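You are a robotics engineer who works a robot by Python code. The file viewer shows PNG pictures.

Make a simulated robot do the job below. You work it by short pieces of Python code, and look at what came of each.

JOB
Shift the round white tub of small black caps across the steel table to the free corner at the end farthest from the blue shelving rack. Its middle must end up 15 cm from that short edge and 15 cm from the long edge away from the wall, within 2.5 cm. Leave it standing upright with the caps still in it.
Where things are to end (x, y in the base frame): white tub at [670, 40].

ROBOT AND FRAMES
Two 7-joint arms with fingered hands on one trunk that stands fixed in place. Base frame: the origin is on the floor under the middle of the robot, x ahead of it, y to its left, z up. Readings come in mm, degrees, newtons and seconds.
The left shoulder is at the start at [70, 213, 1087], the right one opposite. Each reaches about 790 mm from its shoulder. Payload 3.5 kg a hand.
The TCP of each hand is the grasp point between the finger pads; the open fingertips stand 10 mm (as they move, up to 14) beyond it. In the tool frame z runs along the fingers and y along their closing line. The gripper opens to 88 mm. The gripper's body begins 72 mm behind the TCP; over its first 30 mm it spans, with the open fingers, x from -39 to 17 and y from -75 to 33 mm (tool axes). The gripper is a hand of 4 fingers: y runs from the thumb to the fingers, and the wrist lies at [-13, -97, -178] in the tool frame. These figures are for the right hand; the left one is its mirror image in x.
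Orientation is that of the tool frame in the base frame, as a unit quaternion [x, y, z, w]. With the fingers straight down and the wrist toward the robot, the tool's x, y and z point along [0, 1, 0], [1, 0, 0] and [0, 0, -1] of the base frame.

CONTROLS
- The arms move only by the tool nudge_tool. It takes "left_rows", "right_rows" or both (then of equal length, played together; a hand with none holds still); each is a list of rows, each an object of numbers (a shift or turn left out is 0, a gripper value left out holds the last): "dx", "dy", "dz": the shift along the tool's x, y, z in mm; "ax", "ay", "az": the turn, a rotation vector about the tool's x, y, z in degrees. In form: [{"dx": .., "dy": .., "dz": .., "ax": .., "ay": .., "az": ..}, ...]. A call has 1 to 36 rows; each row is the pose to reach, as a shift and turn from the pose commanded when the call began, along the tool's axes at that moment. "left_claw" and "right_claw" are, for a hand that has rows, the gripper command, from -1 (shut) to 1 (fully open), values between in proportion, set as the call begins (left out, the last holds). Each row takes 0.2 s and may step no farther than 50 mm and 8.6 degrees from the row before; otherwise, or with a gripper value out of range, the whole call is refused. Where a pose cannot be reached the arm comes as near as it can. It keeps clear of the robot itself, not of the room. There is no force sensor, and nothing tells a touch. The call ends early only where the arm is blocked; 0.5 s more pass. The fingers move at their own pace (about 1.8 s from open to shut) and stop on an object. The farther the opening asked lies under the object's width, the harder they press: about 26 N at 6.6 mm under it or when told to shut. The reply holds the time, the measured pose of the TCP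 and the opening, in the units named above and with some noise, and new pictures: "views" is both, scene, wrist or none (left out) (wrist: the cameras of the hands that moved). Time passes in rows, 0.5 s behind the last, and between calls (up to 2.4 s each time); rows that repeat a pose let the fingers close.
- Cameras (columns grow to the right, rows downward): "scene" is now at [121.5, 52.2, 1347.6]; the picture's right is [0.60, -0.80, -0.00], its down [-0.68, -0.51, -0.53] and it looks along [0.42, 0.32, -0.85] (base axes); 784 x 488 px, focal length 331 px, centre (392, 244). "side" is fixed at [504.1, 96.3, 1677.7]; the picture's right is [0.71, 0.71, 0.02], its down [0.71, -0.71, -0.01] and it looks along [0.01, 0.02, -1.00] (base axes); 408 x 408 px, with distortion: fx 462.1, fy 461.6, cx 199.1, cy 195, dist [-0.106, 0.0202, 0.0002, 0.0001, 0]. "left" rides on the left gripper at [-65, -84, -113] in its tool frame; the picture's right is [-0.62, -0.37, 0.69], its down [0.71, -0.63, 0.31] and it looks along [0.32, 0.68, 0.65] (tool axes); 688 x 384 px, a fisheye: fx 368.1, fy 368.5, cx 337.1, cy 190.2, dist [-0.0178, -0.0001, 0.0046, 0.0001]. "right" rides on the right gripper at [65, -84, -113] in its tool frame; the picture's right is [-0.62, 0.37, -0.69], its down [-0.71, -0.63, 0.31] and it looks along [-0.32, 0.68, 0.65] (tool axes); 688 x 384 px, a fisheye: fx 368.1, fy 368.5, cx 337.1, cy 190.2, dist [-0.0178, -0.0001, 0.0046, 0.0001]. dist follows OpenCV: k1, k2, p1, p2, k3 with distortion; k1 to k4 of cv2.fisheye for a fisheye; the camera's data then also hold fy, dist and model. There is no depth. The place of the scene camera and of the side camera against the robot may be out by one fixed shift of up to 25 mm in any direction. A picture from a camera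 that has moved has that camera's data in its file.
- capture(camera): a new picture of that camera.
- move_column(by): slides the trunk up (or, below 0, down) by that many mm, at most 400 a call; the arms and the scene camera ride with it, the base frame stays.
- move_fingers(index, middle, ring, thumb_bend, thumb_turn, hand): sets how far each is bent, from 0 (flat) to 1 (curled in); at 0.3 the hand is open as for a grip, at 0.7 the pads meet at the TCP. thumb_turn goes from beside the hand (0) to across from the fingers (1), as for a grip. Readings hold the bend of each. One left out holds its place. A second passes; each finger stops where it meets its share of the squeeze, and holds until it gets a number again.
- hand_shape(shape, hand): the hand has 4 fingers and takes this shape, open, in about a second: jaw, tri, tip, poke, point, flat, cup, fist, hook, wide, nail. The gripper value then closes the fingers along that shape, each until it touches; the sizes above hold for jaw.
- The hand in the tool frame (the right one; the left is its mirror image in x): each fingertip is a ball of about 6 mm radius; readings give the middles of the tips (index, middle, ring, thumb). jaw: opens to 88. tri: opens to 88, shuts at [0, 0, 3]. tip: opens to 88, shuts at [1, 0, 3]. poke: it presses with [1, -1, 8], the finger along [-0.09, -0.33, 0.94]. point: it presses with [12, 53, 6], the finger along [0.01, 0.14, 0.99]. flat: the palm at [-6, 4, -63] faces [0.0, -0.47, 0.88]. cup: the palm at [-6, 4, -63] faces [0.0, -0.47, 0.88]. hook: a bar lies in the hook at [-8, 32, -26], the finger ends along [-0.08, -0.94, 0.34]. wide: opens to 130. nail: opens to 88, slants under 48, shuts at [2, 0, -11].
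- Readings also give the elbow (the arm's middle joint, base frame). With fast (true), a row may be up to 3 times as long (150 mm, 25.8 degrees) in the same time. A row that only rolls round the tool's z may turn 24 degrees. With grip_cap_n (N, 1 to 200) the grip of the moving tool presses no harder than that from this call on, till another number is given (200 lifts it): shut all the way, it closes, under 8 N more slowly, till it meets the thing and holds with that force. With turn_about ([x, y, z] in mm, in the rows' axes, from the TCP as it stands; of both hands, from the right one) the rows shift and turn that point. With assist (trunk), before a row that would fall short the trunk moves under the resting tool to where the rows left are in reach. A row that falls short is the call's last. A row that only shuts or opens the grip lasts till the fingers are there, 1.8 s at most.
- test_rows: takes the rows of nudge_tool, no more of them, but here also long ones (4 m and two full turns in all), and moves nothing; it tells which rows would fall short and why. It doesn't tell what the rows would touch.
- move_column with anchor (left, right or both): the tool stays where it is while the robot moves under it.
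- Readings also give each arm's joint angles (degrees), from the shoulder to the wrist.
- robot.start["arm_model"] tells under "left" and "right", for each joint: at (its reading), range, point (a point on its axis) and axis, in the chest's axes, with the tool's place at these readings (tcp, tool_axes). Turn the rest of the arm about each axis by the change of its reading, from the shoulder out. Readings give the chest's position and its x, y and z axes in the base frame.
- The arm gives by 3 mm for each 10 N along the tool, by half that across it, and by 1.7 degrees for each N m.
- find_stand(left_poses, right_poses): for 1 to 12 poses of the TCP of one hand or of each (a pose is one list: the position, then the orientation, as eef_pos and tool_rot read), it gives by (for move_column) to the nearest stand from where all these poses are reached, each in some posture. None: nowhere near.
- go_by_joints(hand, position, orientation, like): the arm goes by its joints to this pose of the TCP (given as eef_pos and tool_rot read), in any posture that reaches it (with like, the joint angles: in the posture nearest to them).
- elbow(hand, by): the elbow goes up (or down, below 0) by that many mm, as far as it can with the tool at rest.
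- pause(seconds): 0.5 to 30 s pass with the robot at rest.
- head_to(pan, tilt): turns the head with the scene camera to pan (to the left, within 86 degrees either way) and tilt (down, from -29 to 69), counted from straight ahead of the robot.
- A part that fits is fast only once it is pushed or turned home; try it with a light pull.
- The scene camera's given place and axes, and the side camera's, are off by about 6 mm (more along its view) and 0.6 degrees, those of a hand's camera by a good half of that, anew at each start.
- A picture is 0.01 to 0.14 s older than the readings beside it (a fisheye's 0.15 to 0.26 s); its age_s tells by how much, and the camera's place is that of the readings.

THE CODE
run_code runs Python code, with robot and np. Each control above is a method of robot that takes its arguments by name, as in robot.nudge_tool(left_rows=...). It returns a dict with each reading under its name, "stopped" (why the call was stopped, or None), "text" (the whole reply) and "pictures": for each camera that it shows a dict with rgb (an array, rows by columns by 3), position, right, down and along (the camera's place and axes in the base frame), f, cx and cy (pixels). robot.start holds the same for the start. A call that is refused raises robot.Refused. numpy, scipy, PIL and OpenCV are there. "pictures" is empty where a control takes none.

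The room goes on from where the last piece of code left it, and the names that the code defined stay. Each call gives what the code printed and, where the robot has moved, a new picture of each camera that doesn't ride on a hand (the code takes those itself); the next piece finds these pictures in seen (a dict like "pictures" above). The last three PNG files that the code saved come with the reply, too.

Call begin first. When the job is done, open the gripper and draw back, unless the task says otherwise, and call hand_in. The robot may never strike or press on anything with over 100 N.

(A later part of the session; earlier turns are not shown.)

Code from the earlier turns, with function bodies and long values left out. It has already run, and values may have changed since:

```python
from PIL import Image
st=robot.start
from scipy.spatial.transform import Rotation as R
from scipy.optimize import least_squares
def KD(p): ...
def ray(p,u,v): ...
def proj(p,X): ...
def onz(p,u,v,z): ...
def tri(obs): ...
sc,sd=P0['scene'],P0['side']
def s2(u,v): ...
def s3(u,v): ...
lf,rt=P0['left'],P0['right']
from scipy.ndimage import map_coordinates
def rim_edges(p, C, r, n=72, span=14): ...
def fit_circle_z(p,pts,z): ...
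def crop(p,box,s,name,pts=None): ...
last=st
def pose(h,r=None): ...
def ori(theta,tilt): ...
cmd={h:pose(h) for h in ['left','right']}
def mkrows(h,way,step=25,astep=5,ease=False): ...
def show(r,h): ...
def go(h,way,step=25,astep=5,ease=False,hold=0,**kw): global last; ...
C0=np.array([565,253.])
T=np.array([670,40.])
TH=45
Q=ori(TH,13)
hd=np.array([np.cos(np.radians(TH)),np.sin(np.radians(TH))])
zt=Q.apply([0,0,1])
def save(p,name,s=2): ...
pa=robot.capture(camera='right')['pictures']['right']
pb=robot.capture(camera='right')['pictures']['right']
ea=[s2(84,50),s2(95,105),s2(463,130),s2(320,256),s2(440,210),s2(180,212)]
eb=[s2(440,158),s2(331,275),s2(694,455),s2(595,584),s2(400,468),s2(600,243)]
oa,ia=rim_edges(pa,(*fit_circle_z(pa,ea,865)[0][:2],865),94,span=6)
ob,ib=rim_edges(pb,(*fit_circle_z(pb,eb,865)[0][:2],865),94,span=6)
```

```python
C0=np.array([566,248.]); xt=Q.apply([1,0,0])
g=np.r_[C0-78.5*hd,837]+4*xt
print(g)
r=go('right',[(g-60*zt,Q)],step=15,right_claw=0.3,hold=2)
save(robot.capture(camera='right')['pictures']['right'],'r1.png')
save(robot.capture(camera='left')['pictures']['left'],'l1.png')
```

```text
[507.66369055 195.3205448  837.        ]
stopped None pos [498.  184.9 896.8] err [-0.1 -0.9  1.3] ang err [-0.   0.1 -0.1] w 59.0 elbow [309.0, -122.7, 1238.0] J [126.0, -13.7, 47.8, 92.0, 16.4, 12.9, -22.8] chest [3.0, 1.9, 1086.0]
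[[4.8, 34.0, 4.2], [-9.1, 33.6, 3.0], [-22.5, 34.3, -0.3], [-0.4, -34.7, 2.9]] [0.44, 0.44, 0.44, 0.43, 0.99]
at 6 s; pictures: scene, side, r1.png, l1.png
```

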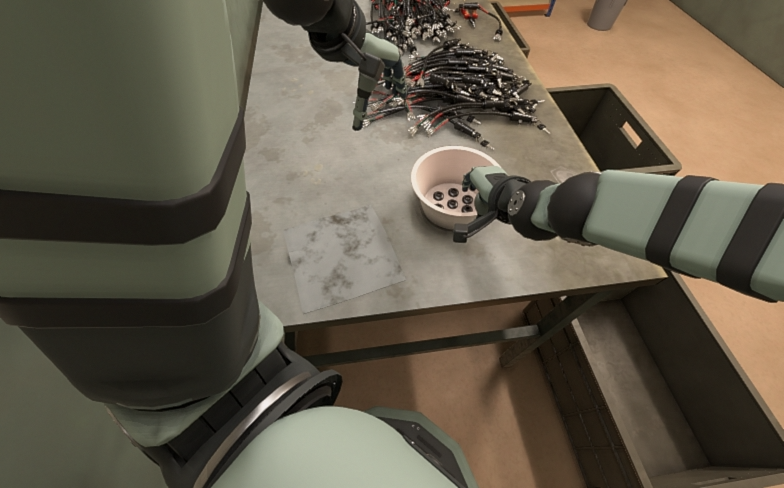

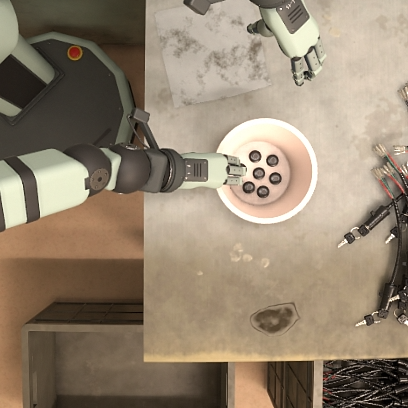

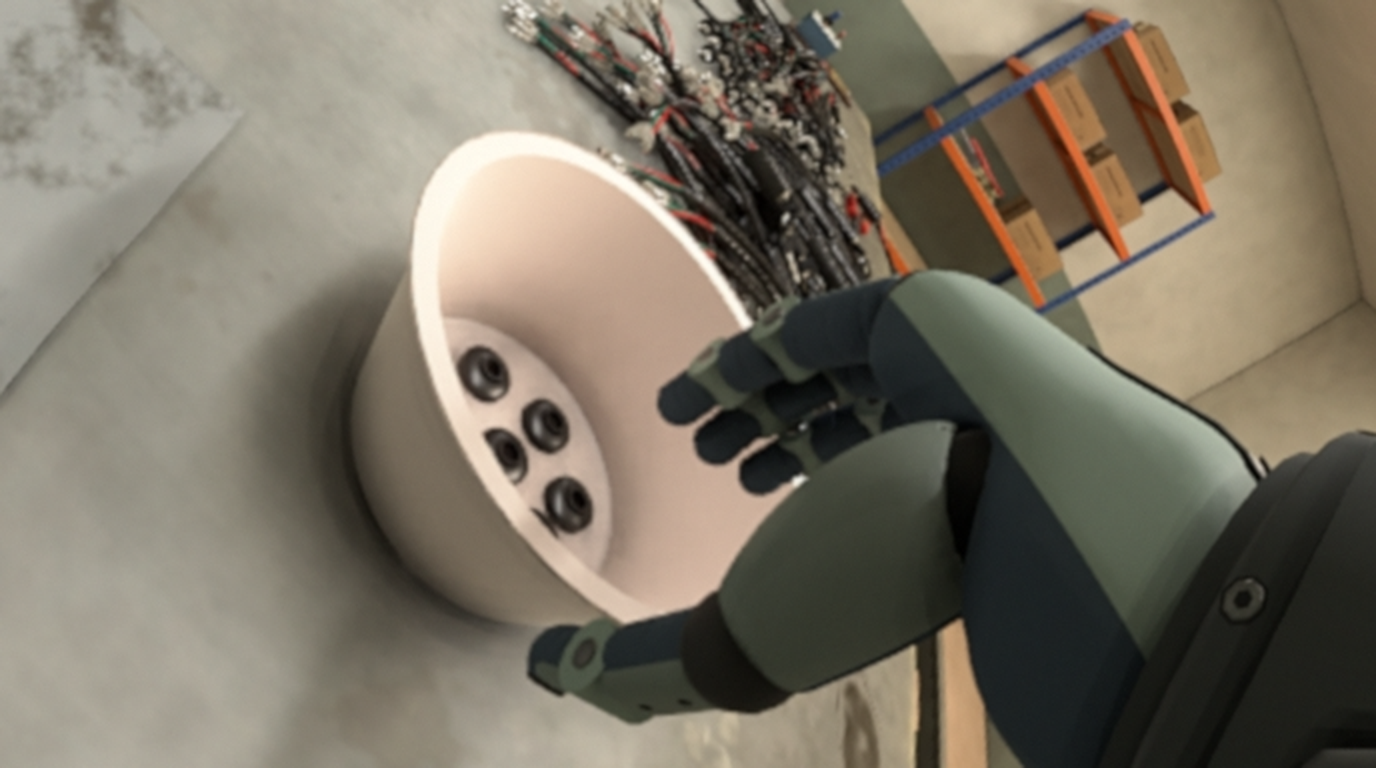

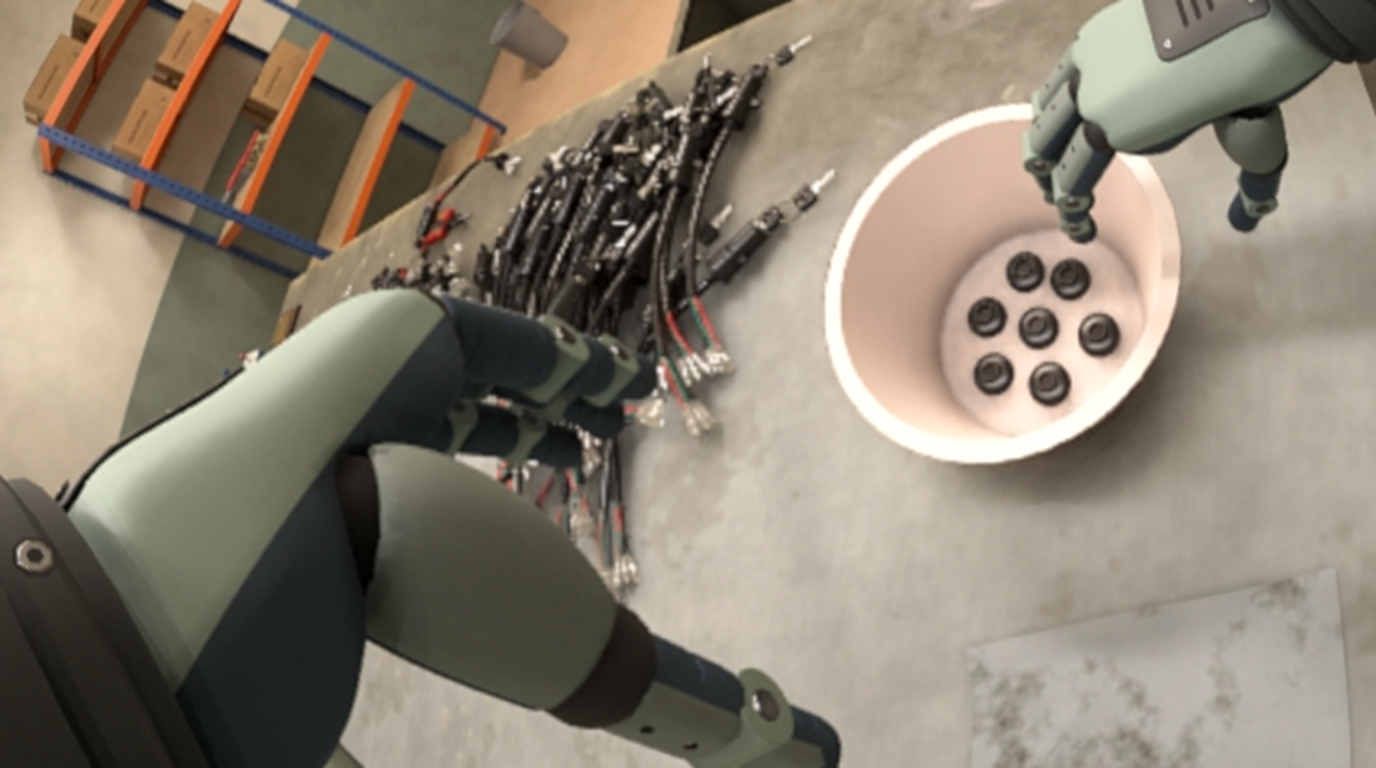

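```python
r=go('right',[(g,Q)],step=12,hold=1)
pr=robot.capture(camera='right')['pictures']['right'];save(pr,'r1.png')
pl=robot.capture(camera='left')['pictures']['left'];crop(pl,(390,0,688,260),4,'l1.png')
p,Qm=pose('right',r); tips=p+Qm.apply(np.array(r['right_fingertips'])); print(tips.round(1), np.hypot(*(tips[:,:2]-C0).T).round(1))
print(proj(pl,tips).round(1)); print(proj(pr,tips).round(1)*2)
```

```text
stopped None pos [506.2 194.4 838.8] err [-1.5 -0.9  1.8] ang err [-0.   0.1 -0.1] w 59.0 elbow [334.0, -118.6, 1178.9] J [113.3, -14.4, 48.6, 85.2, 18.0, 17.4, -31.0] chest [3.1, 1.5, 1086.9]
[[4.8, 34.0, 4.2], [-9.1, 33.6, 3.0], [-22.5, 34.3, -0.3], [-0.4, -34.7, 2.9]] [0.44, 0.44, 0.44, 0.43, 0.99]
[[526.8 221.9 842.4]
 [536.2 211.7 843.4]
 [545.7 202.2 846.8]
 [483.1 170.6 828.1]] [ 47.   47.   50.1 113.4]
[[547.  139.6]
 [546.7 126. ]
 [545.1 112.2]
 [613.6 133.5]]
[[677.8 396. ]
 [716.  436. ]
 [758.6 467.6]
 [565.  651.4]]
at 8 s; pictures: scene, side, r1.png, l1.png
```

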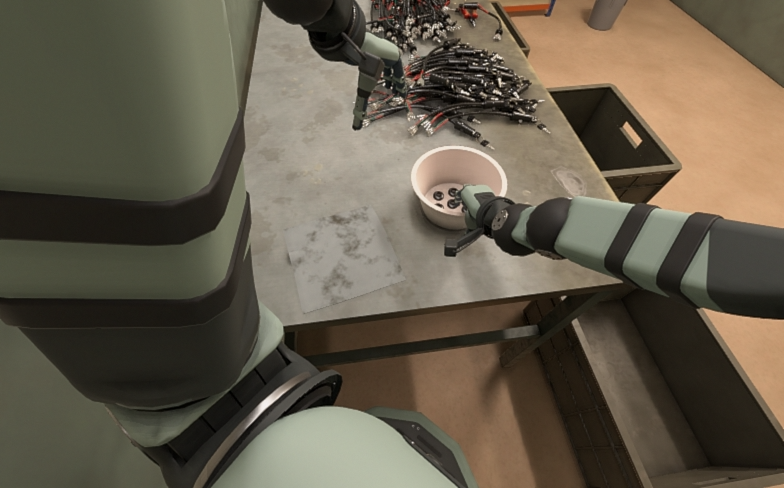

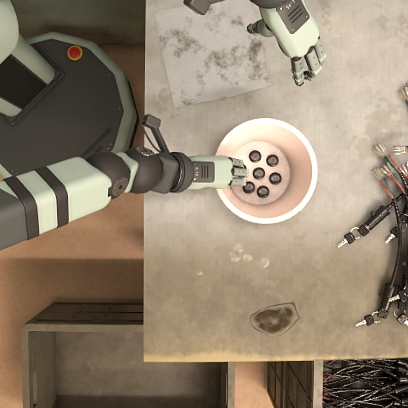

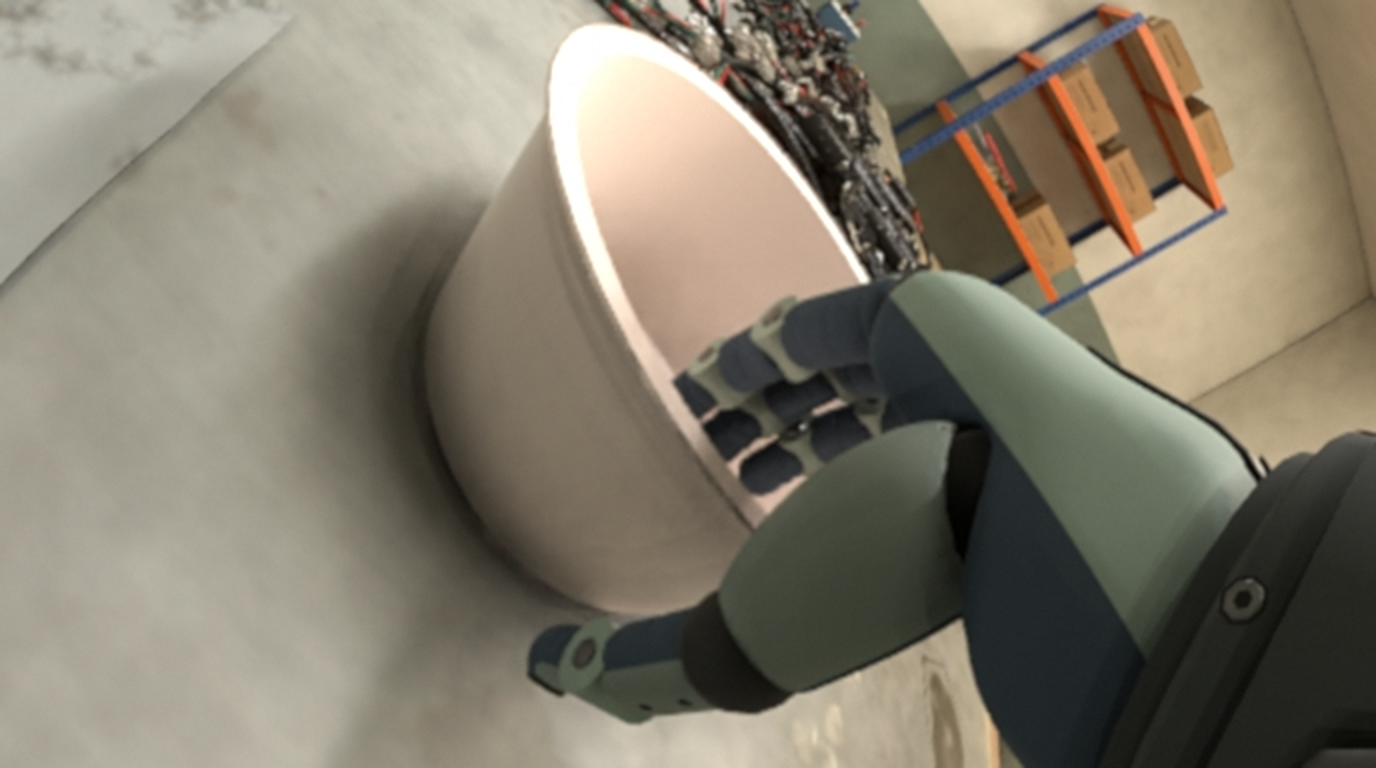

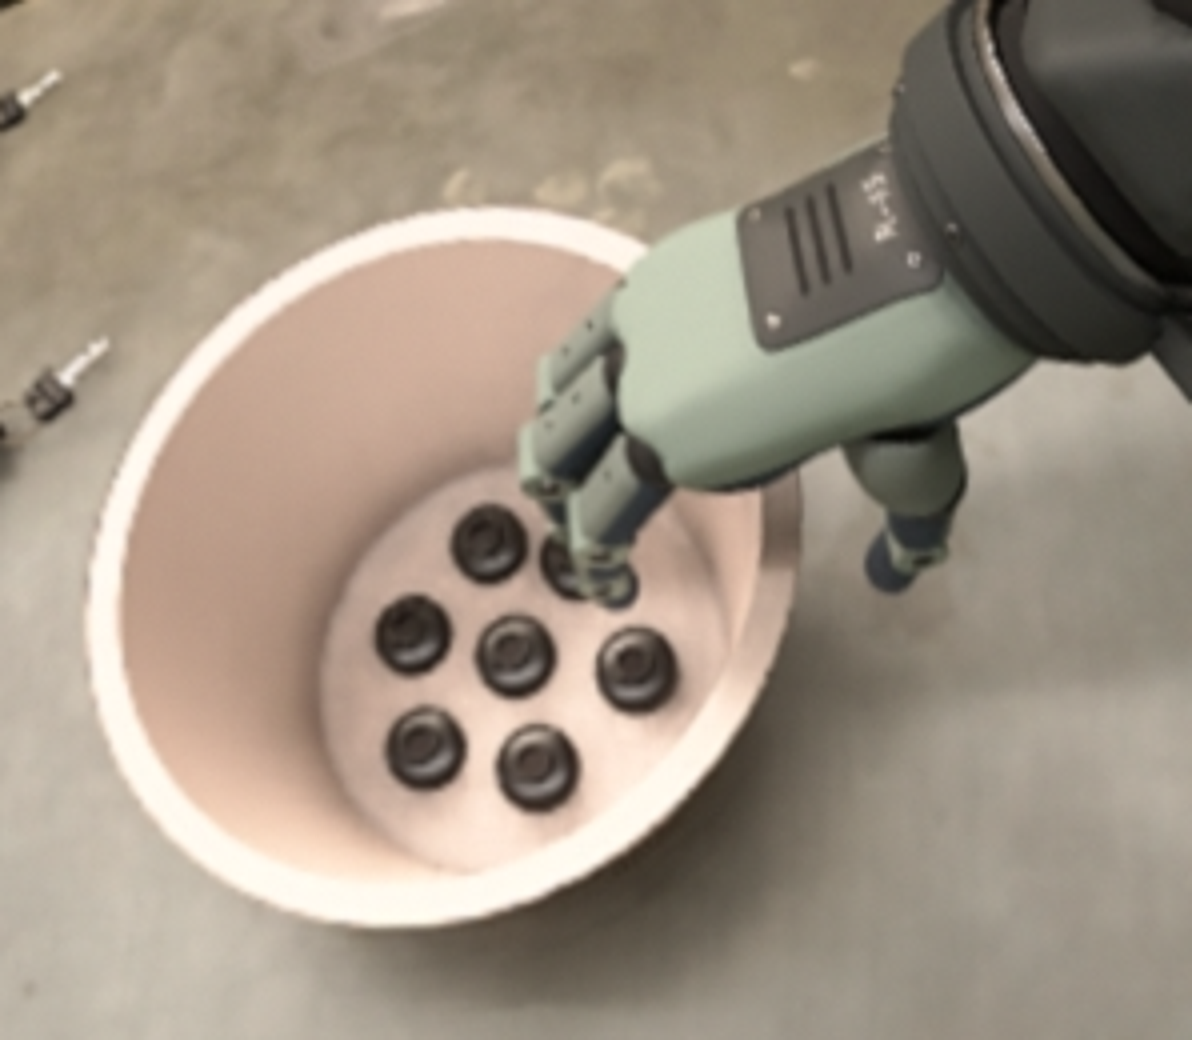

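```python
r=go('right',[(g,Q)],hold=3,right_claw=-0.55,grip_cap_n=18)
r=go('right',[(g,Q)],hold=5,right_claw=-1,grip_cap_n=18)
pr=robot.capture(camera='right')['pictures']['right'];save(pr,'r1.png')
pl=robot.capture(camera='left')['pictures']['left'];crop(pl,(390,0,688,260),4,'l1.png')
pr_g=pr
```

```text
stopped None pos [506.3 194.4 838.8] err [-1.4 -0.9  1.8] ang err [-0.   0.1 -0.1] w 18.4 elbow [334.0, -118.6, 1178.9] J [113.3, -14.4, 48.6, 85.2, 18.0, 17.4, -30.9] chest [3.1, 1.5, 1086.9]
[[4.7, 15.9, 2.9], [-8.5, 15.6, 3.2], [-22.3, 16.4, 0.1], [0.0, -16.3, 3.1]] [0.61, 0.61, 0.61, 0.62, 1.0]
stopped None pos [506.3 194.3 838.7] err [-1.4 -1.   1.7] ang err [ 0.  -0.1 -0.1] w 0.0 elbow [334.0, -118.6, 1178.9] J [113.3, -14.5, 48.6, 85.2, 18.1, 17.5, -30.9] chest [3.2, 1.5, 1086.9]
[[10.2, 2.7, 3.3], [-9.3, 4.4, 1.3], [-23.1, 5.5, -0.6], [3.3, -7.4, 2.4]] [0.7, 0.71, 0.7, 0.69, 1.0]
at 12 s; pictures: scene, side, r1.png, l1.png
```

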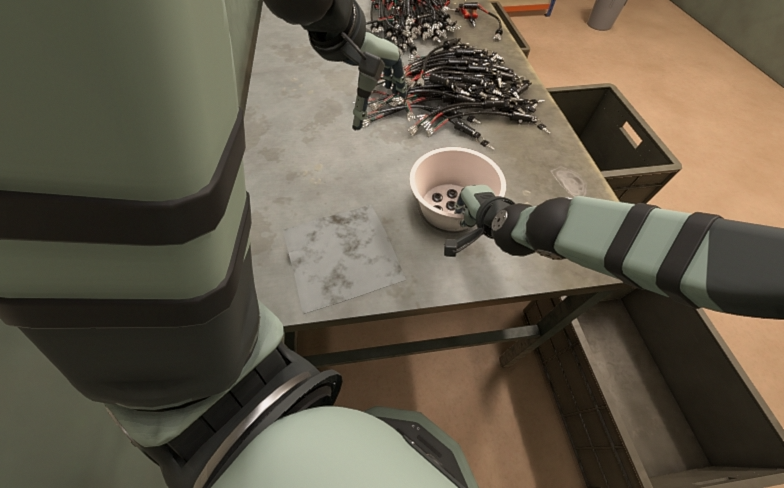

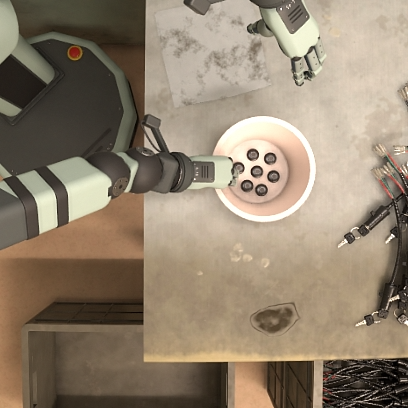

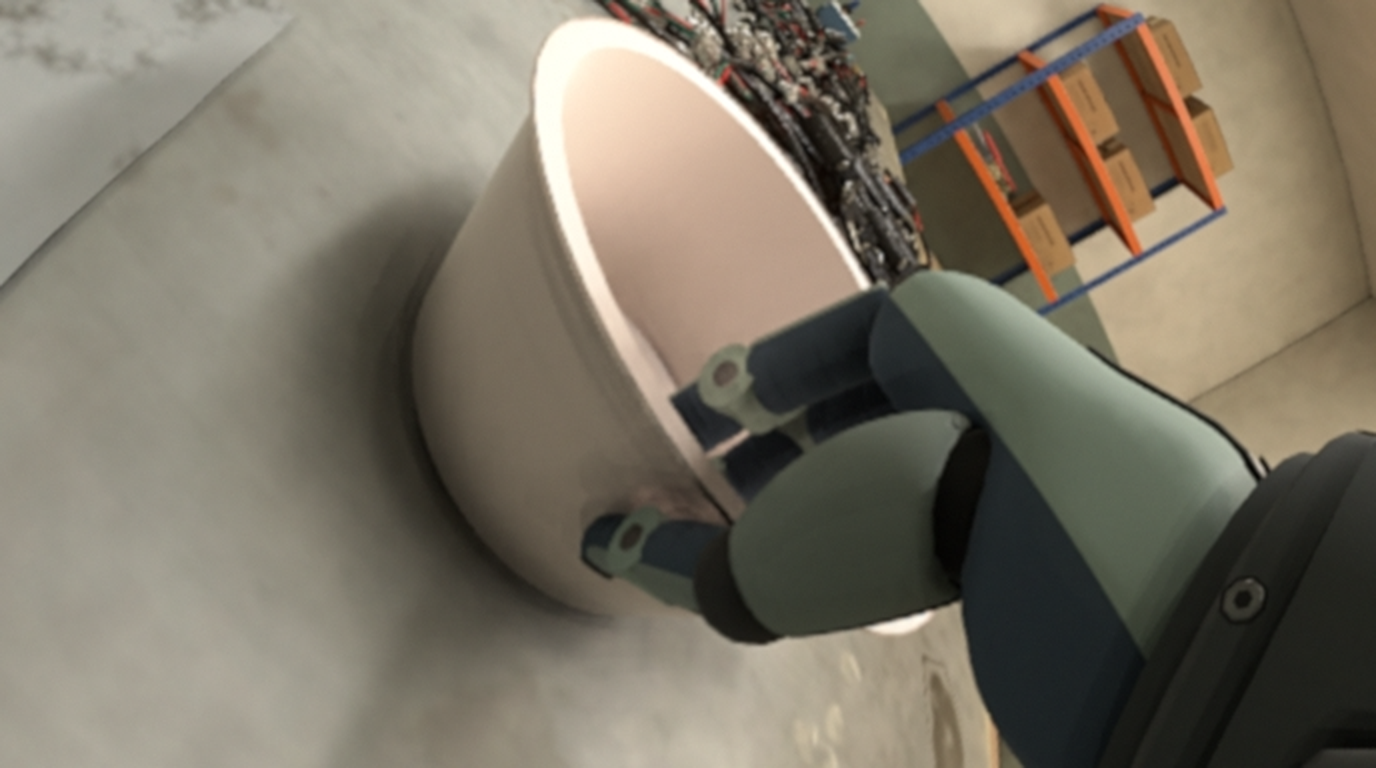

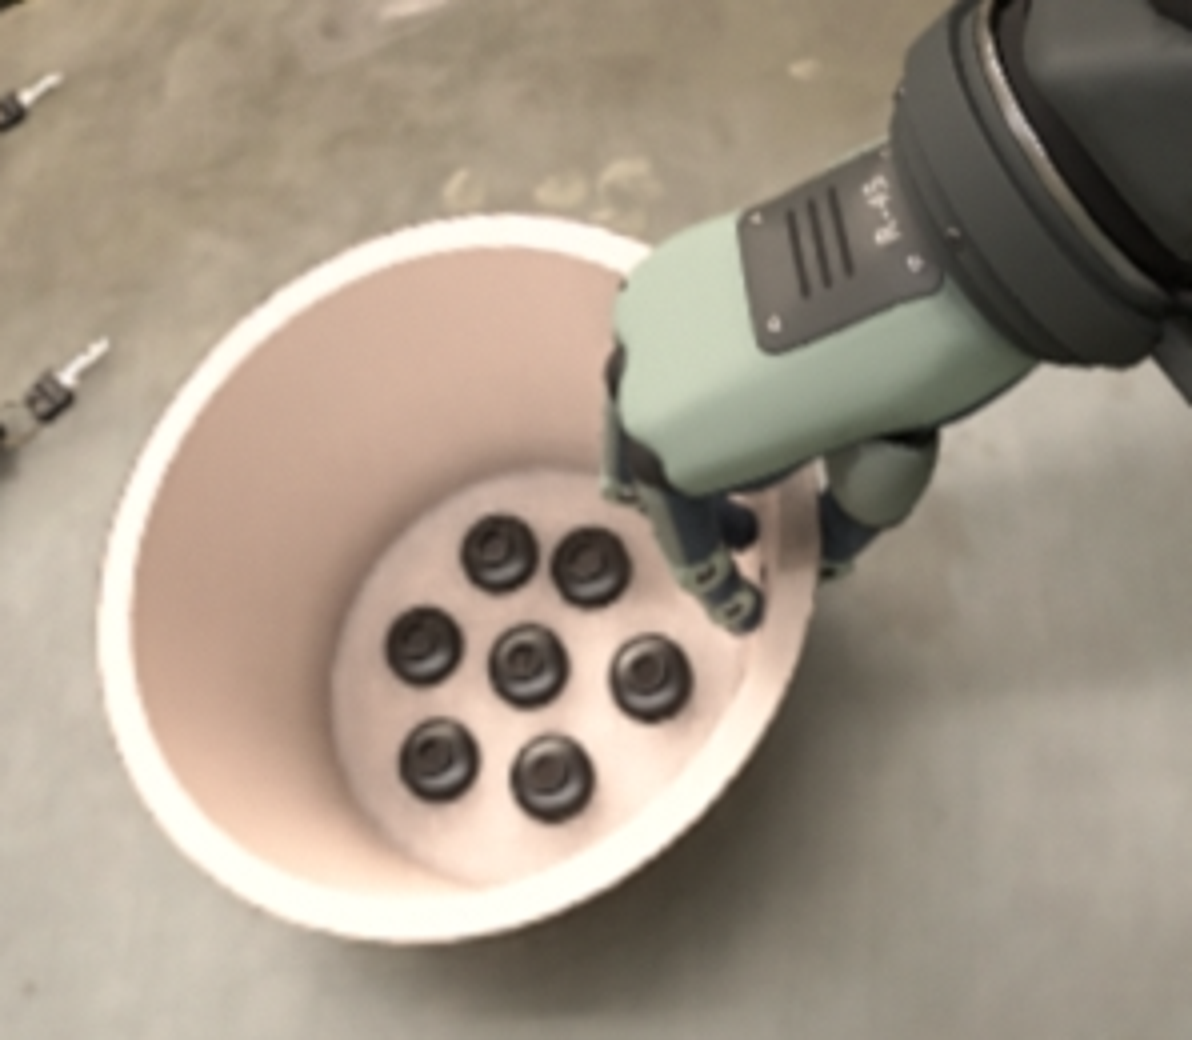

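```python
sd_g=seen['side']
r=go('right',[(g+[0,0,15],Q)],step=4,hold=2)
pr=robot.capture(camera='right')['pictures']['right'];save(pr,'r1.png')
pl=robot.capture(camera='left')['pictures']['left'];crop(pl,(390,0,688,260),4,'l1.png')
```

```text
stopped None pos [505.3 195.6 852.8] err [-2.4  0.3  0.8] ang err [ 0.1  0.  -0.2] w 0.0 elbow [334.6, -126.9, 1187.0] J [115.0, -13.4, 50.6, 86.0, 19.6, 16.2, -30.8] chest [3.7, 0.8, 1085.9]
[[7.8, 4.3, 3.2], [-9.3, 4.4, 1.3], [-23.1, 5.5, -0.6], [1.9, -6.9, 1.9]] [0.7, 0.71, 0.7, 0.69, 1.0]
at 13 s; pictures: scene, side, r1.png, l1.png
```

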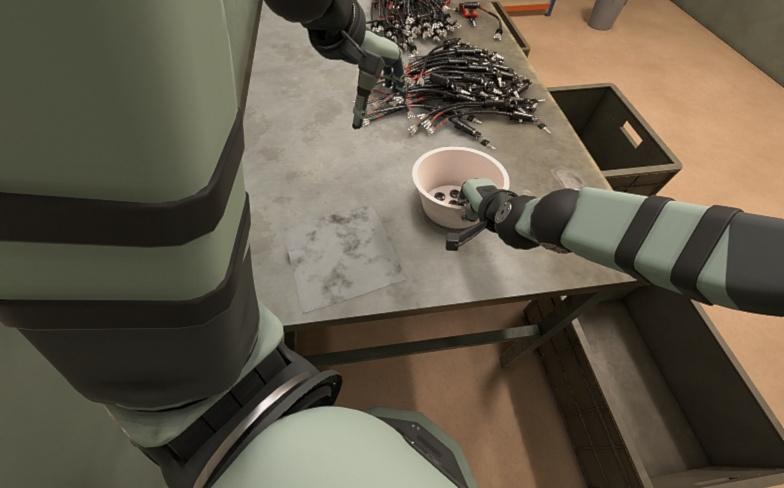

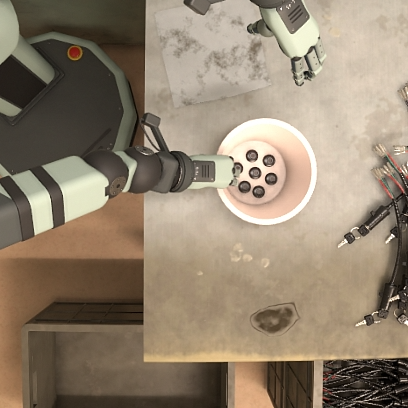

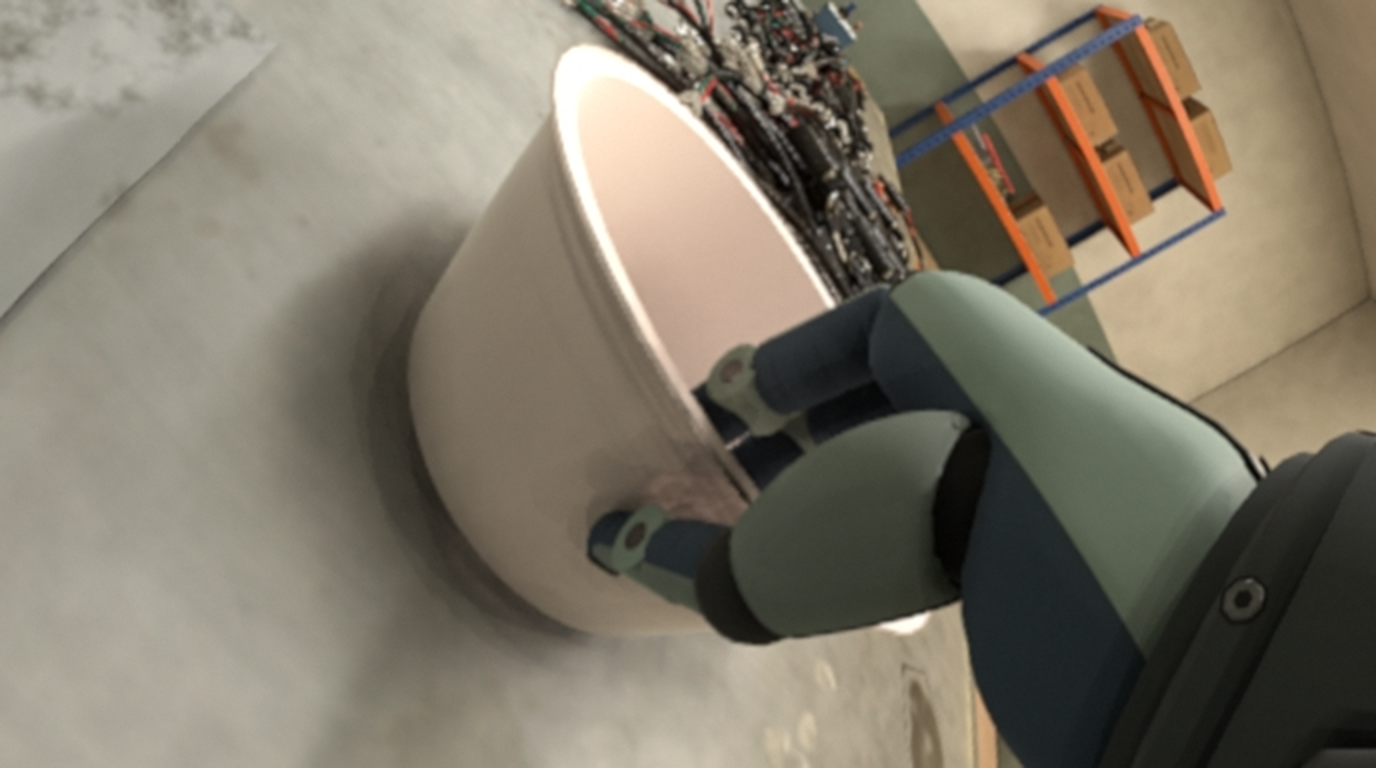

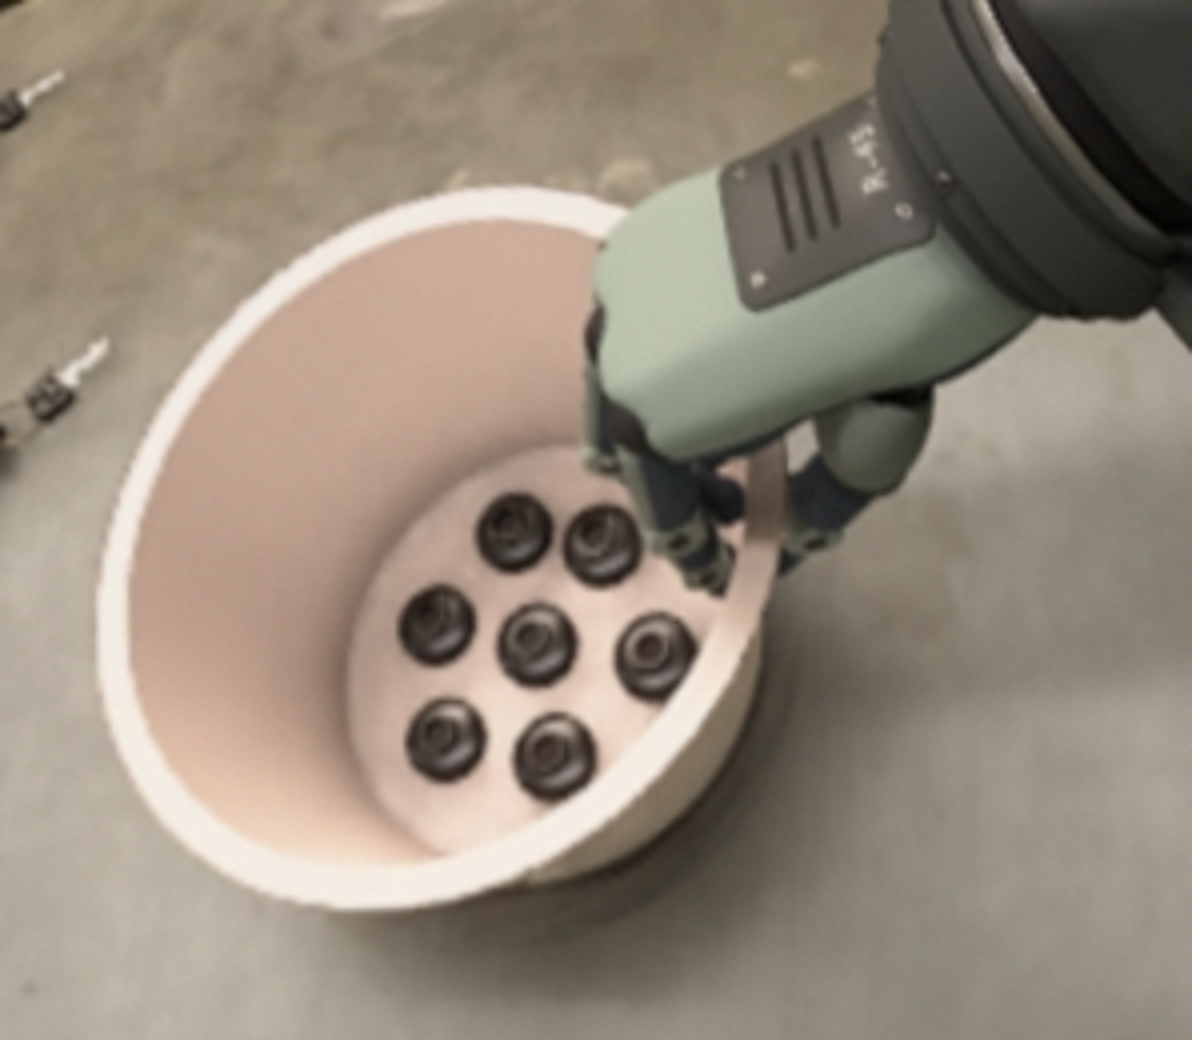

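```python
def side_tub(p,guess):
    g_=p['rgb'].astype(float)
    C=np.array([guess[0],guess[1],865.])
    for _ in range(3):
        o,i=rim_edges(p,C,94,span=10)
        X=np.array([onz(p,u,v,865) for u,v in o])
        s=least_squares(lambda q:np.hypot(X[:,0]-q[0],X[:,1]-q[1])-93.8,C[:2],loss='cauchy',f_scale=0.5)
        C[:2]=s.x
    return C[:2].round(1),int((np.abs(s.fun)<1).sum())
print(side_tub(sd,(562,230)),side_tub(sd_g,(558,230)))
r=go('right',[(g,Q)],step=4,hold=1)
p=robot.capture(camera='side')['pictures']['side']; print(side_tub(p,(558,230)))
D=np.r_[T-np.array([562,248.]),0]
r=go('right',[(g+D/3,Q)],step=8,ease=True,hold=1)
p=robot.capture(camera='side')['pictures']['side']; print(side_tub(p,np.array([558,230])+D[:2]/3),np.array([558,230])+D[:2]/3)
pr=robot.capture(camera='right')['pictures']['right'];save(pr,'r1.png')
pl=robot.capture(camera='left')['pictures']['left'];crop(pl,(390,0,688,260),4,'l1.png')
```

```text
(array([562.2, 230.1]), 69) (array([557.2, 229.9]), 65)
stopped None pos [508.  195.2 838.1] err [ 0.3 -0.1  1.1] ang err [-0.   0.1 -0.1] w 0.0 elbow [337.3, -121.1, 1177.0] J [113.1, -14.0, 49.2, 85.2, 18.4, 17.3, -31.5] chest [3.6, 0.8, 1085.9]
[[6.1, 4.4, 3.4], [-9.4, 4.1, 2.5], [-23.1, 5.5, -0.6], [0.2, -6.1, 2.6]] [0.7, 0.71, 0.7, 0.69, 1.0]
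(array([563.4, 226. ]), 65)
stopped None pos [542.5 125.7 837.1] err [-1.2 -0.3  0.1] ang err [-0.   0.1 -0.1] w 0.0 elbow [345.9, -172.2, 1186.0] J [114.1, -4.1, 43.1, 89.3, 9.9, 15.1, -38.3] chest [3.8, 0.3, 1085.9]
[[7.0, 5.2, 3.2], [-8.2, 3.8, 2.3], [-23.1, 5.5, -0.6], [0.2, -6.1, 2.6]] [0.7, 0.71, 0.7, 0.7, 1.0]
(array([598.5, 156.7]), 66) [594.         160.66666667]
at 18 s; pictures: scene, side, r1.png, l1.png
```

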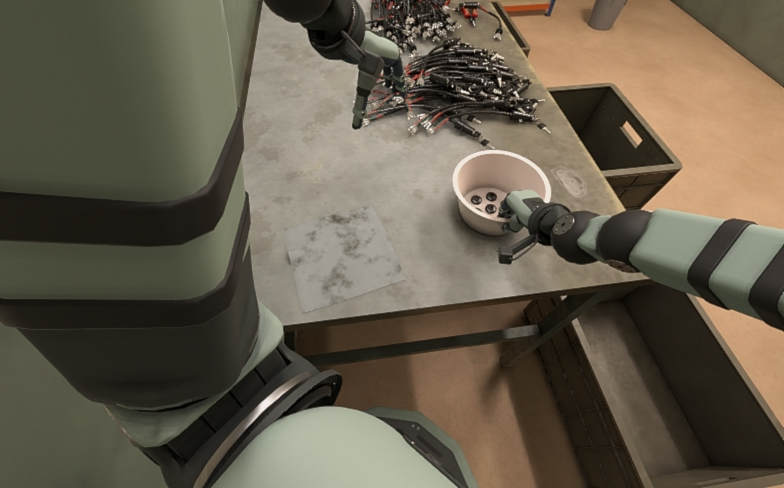

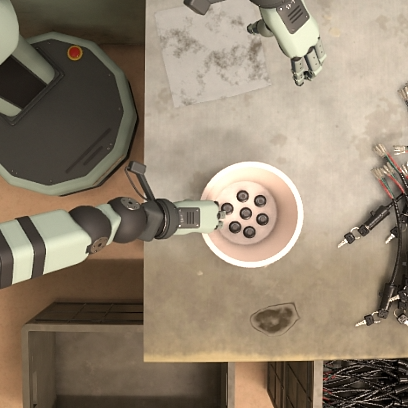

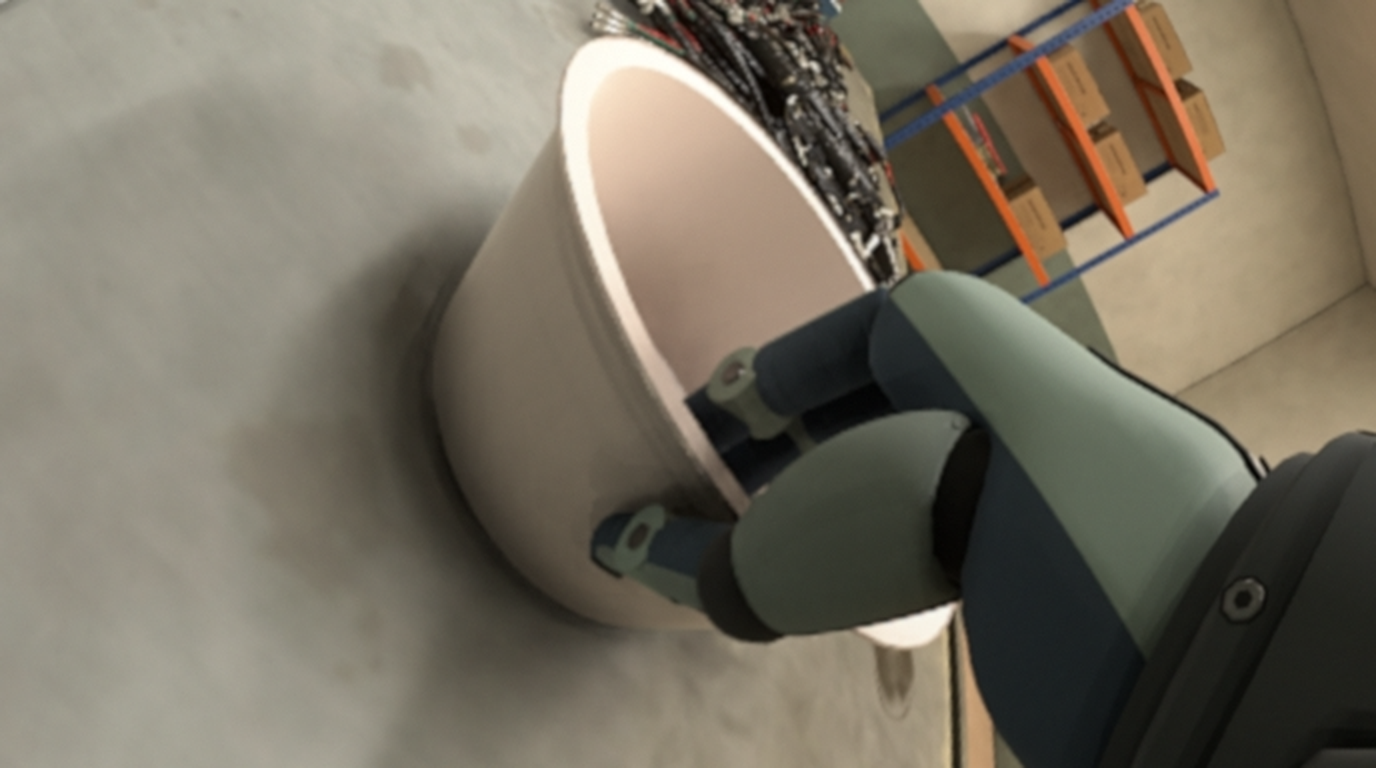

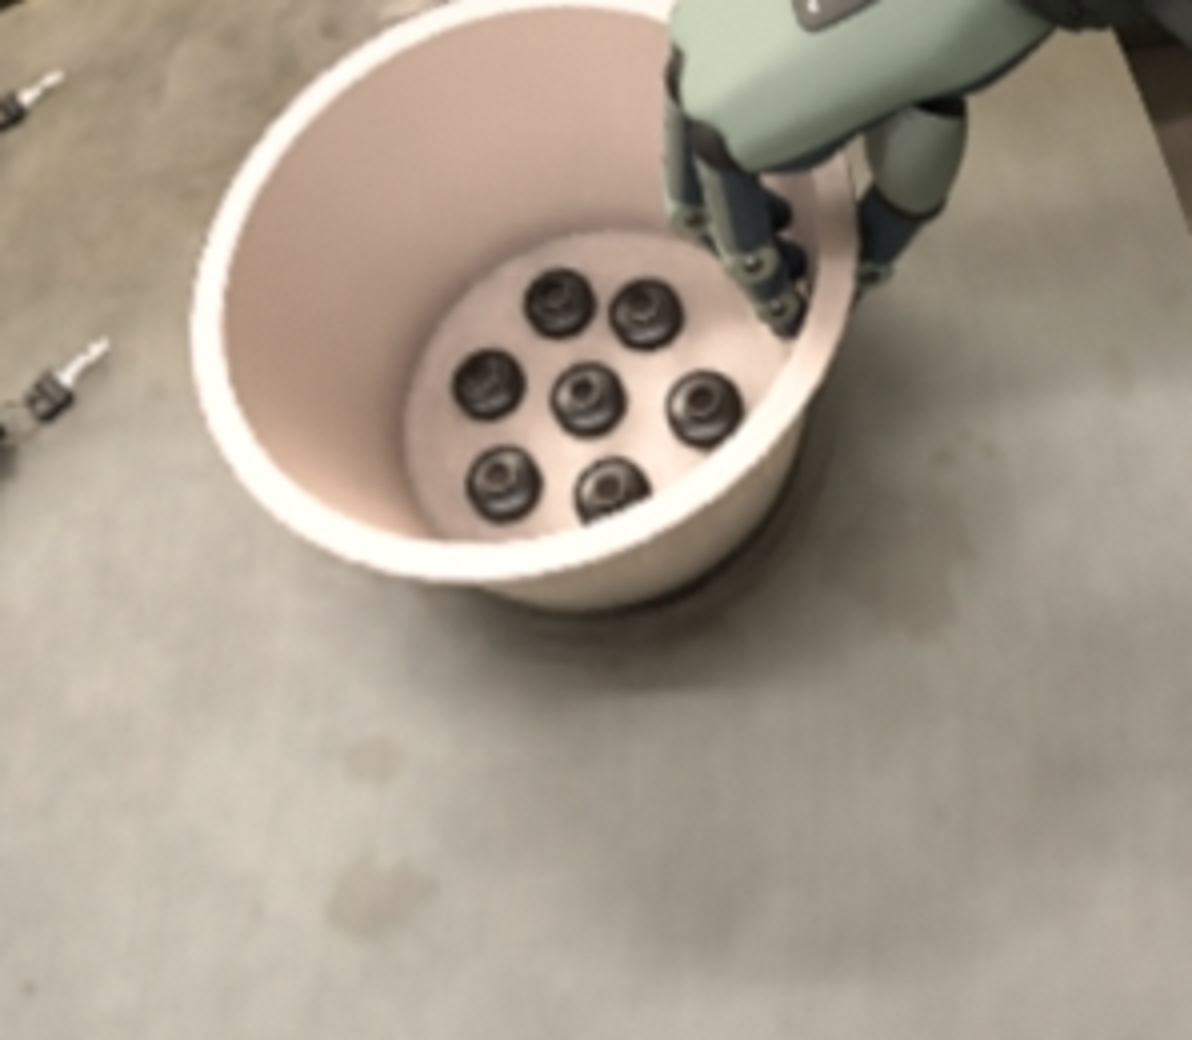

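```python
from scipy.ndimage import gaussian_filter1d
G=sd['rgb'].astype(float).sum(2)
def edge_pts(fixed,rng,axis):
    out=[]
    for f in fixed:
        t=np.linspace(rng[0],rng[1],161)
        v=map_coordinates(G,[np.full_like(t,f),t] if axis=='u' else [t,np.full_like(t,f)],order=1)
        i=np.argmax(np.abs(gaussian_filter1d(v,8,order=1)))
        out.append((t[i],f) if axis=='u' else (f,t[i]))
    return np.array([onz(sd,u,v,775)[:2] for u,v in out])
A=edge_pts(list(range(10,110,10))+list(range(290,355,10)),(139,150),'u'); B=edge_pts(list(range(150,220,8))+list(range(272,400,12)),(354,366),'v')
def line(X):
    c=X.mean(0);d=np.linalg.svd(X-c)[2][0];n=np.array([-d[1],d[0]]); 
    if n@(np.array([600,150])-c)<0:n=-n
    return c,n,np.abs((X-c)@n).max()
cA,nA,eA=line(A);cB,nB,eB=line(B);print(nA,eA,nB,eB)
Ts=np.linalg.solve(np.array([nA,nB]),[nA@cA+150,nB@cB+150]);corner=np.linalg.solve(np.array([nA,nB]),[nA@cA,nB@cB])
print('corner',corner,'target in side frame',Ts,'given target through start offset',T-(C0-[562.2,230.1]))
cur,_=side_tub(seen['side'],(598,157))
d=np.r_[Ts-cur,0]*0.85
r=go('right',[(cmd['right'][0]+d,Q)],step=10,ease=True,hold=1)
p=robot.capture(camera='side')['pictures']['side']; cur,n=side_tub(p,cur+d[:2]); print(cur,n,(cur-cA)@nA,(cur-cB)@nB)
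pr=robot.capture(camera='right')['pictures']['right'];save(pr,'r1.png')
```

```text
[0.70943591 0.70476996] 0.5014850968416963 [-0.70249421  0.71168946] 2.973580320873882
corner [ 665.28995089 -191.10894807] target in side frame [666.32788074  20.6816558 ] given target through start offset [666.2  22.1]
stopped None pos [601.8   9.1 838.5] err [ 0.5 -1.3  1.5] ang err [-0.   0.1 -0.1] w 0.0 elbow [347.9, -248.4, 1179.6] J [113.3, 10.5, 34.3, 86.9, -1.6, 5.1, -50.8] chest [3.5, 0.7, 1087.7]
[[6.8, 4.6, 3.1], [-8.2, 3.8, 2.3], [-23.1, 5.5, -0.6], [0.6, -6.8, 2.9]] [0.7, 0.71, 0.7, 0.7, 1.0]
[654.5  42.7] 67 157.1267442618631 173.97924117331607
at 23 s; pictures: scene, side, r1.png
```

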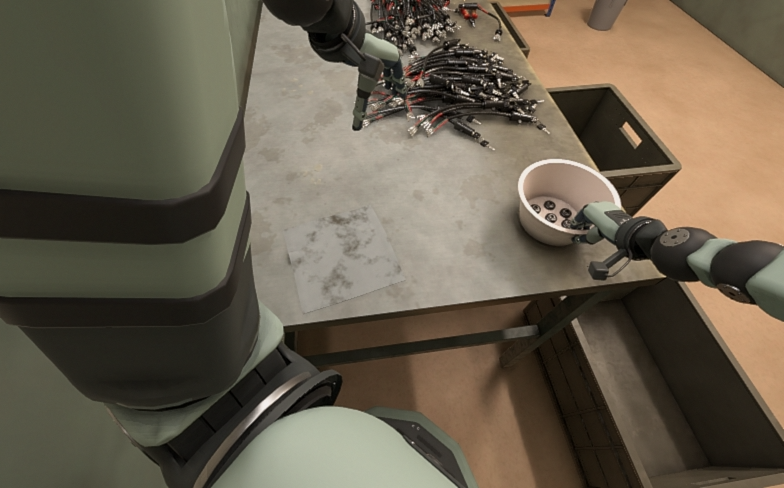

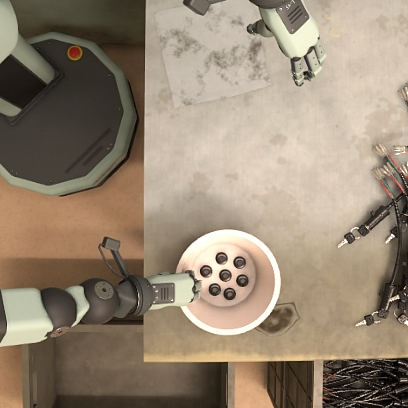

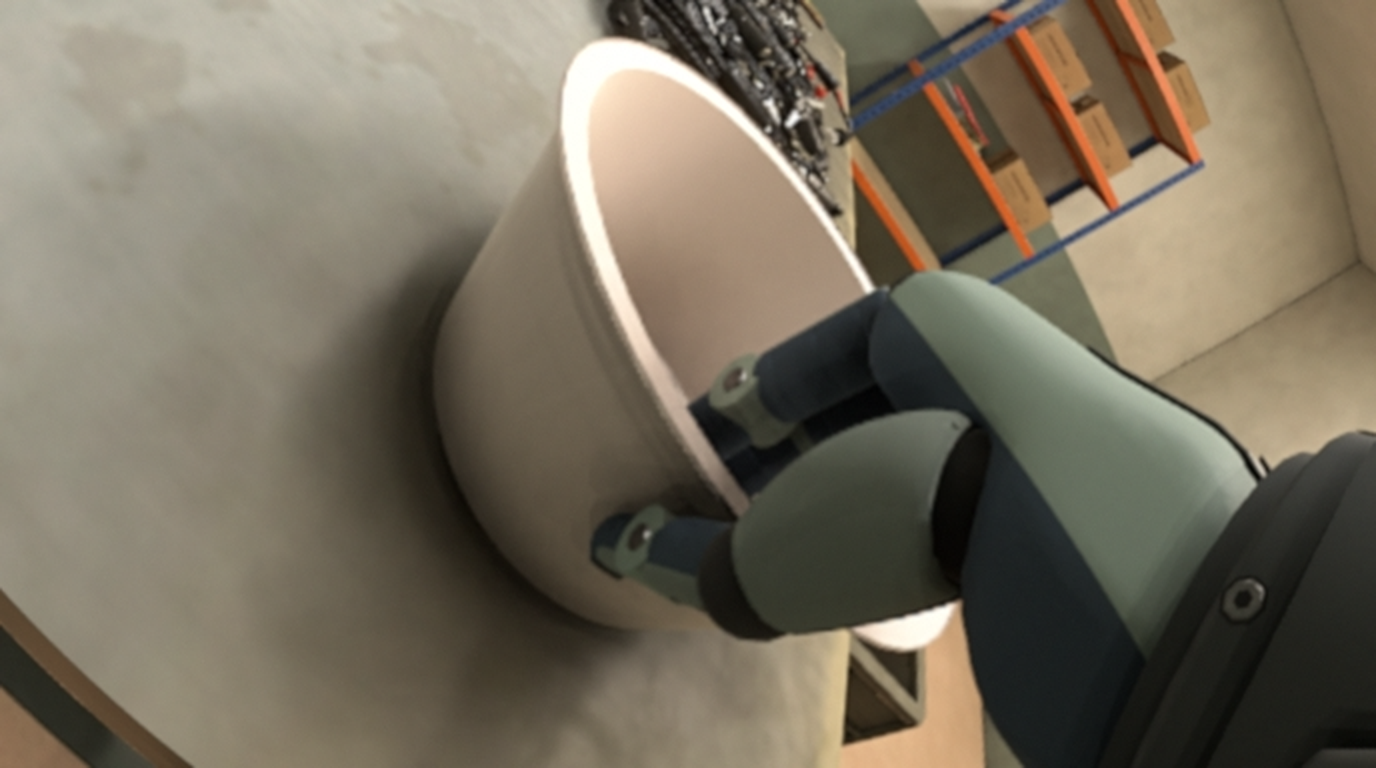

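```python
d=np.r_[Ts+[0,0.5]-cur,0]
r=go('right',[(cmd['right'][0]+d,Q)],step=6,ease=True,hold=2)
p=robot.capture(camera='side')['pictures']['side']; cur,n=side_tub(p,cur+d[:2]); print(cur,n,(cur-cA)@nA,(cur-cB)@nB)
pr=robot.capture(camera='right')['pictures']['right'];save(pr,'r1.png')
```

```text
stopped None pos [613.1 -12.4 838.4] err [-0.  -1.3  1.4] ang err [-0.   0.1 -0.1] w 0.0 elbow [348.5, -261.0, 1179.4] J [112.9, 12.5, 32.7, 84.7, -3.5, 2.0, -52.6] chest [3.7, 0.7, 1087.6]
[[4.6, 4.8, 4.0], [-9.1, 3.8, 2.4], [-23.0, 6.8, -0.1], [-0.4, -5.5, 2.0]] [0.69, 0.71, 0.69, 0.71, 1.0]
[667.3  21.1] 66 150.98449273217713 149.61482300474356
at 25 s; pictures: scene, side, r1.png
```

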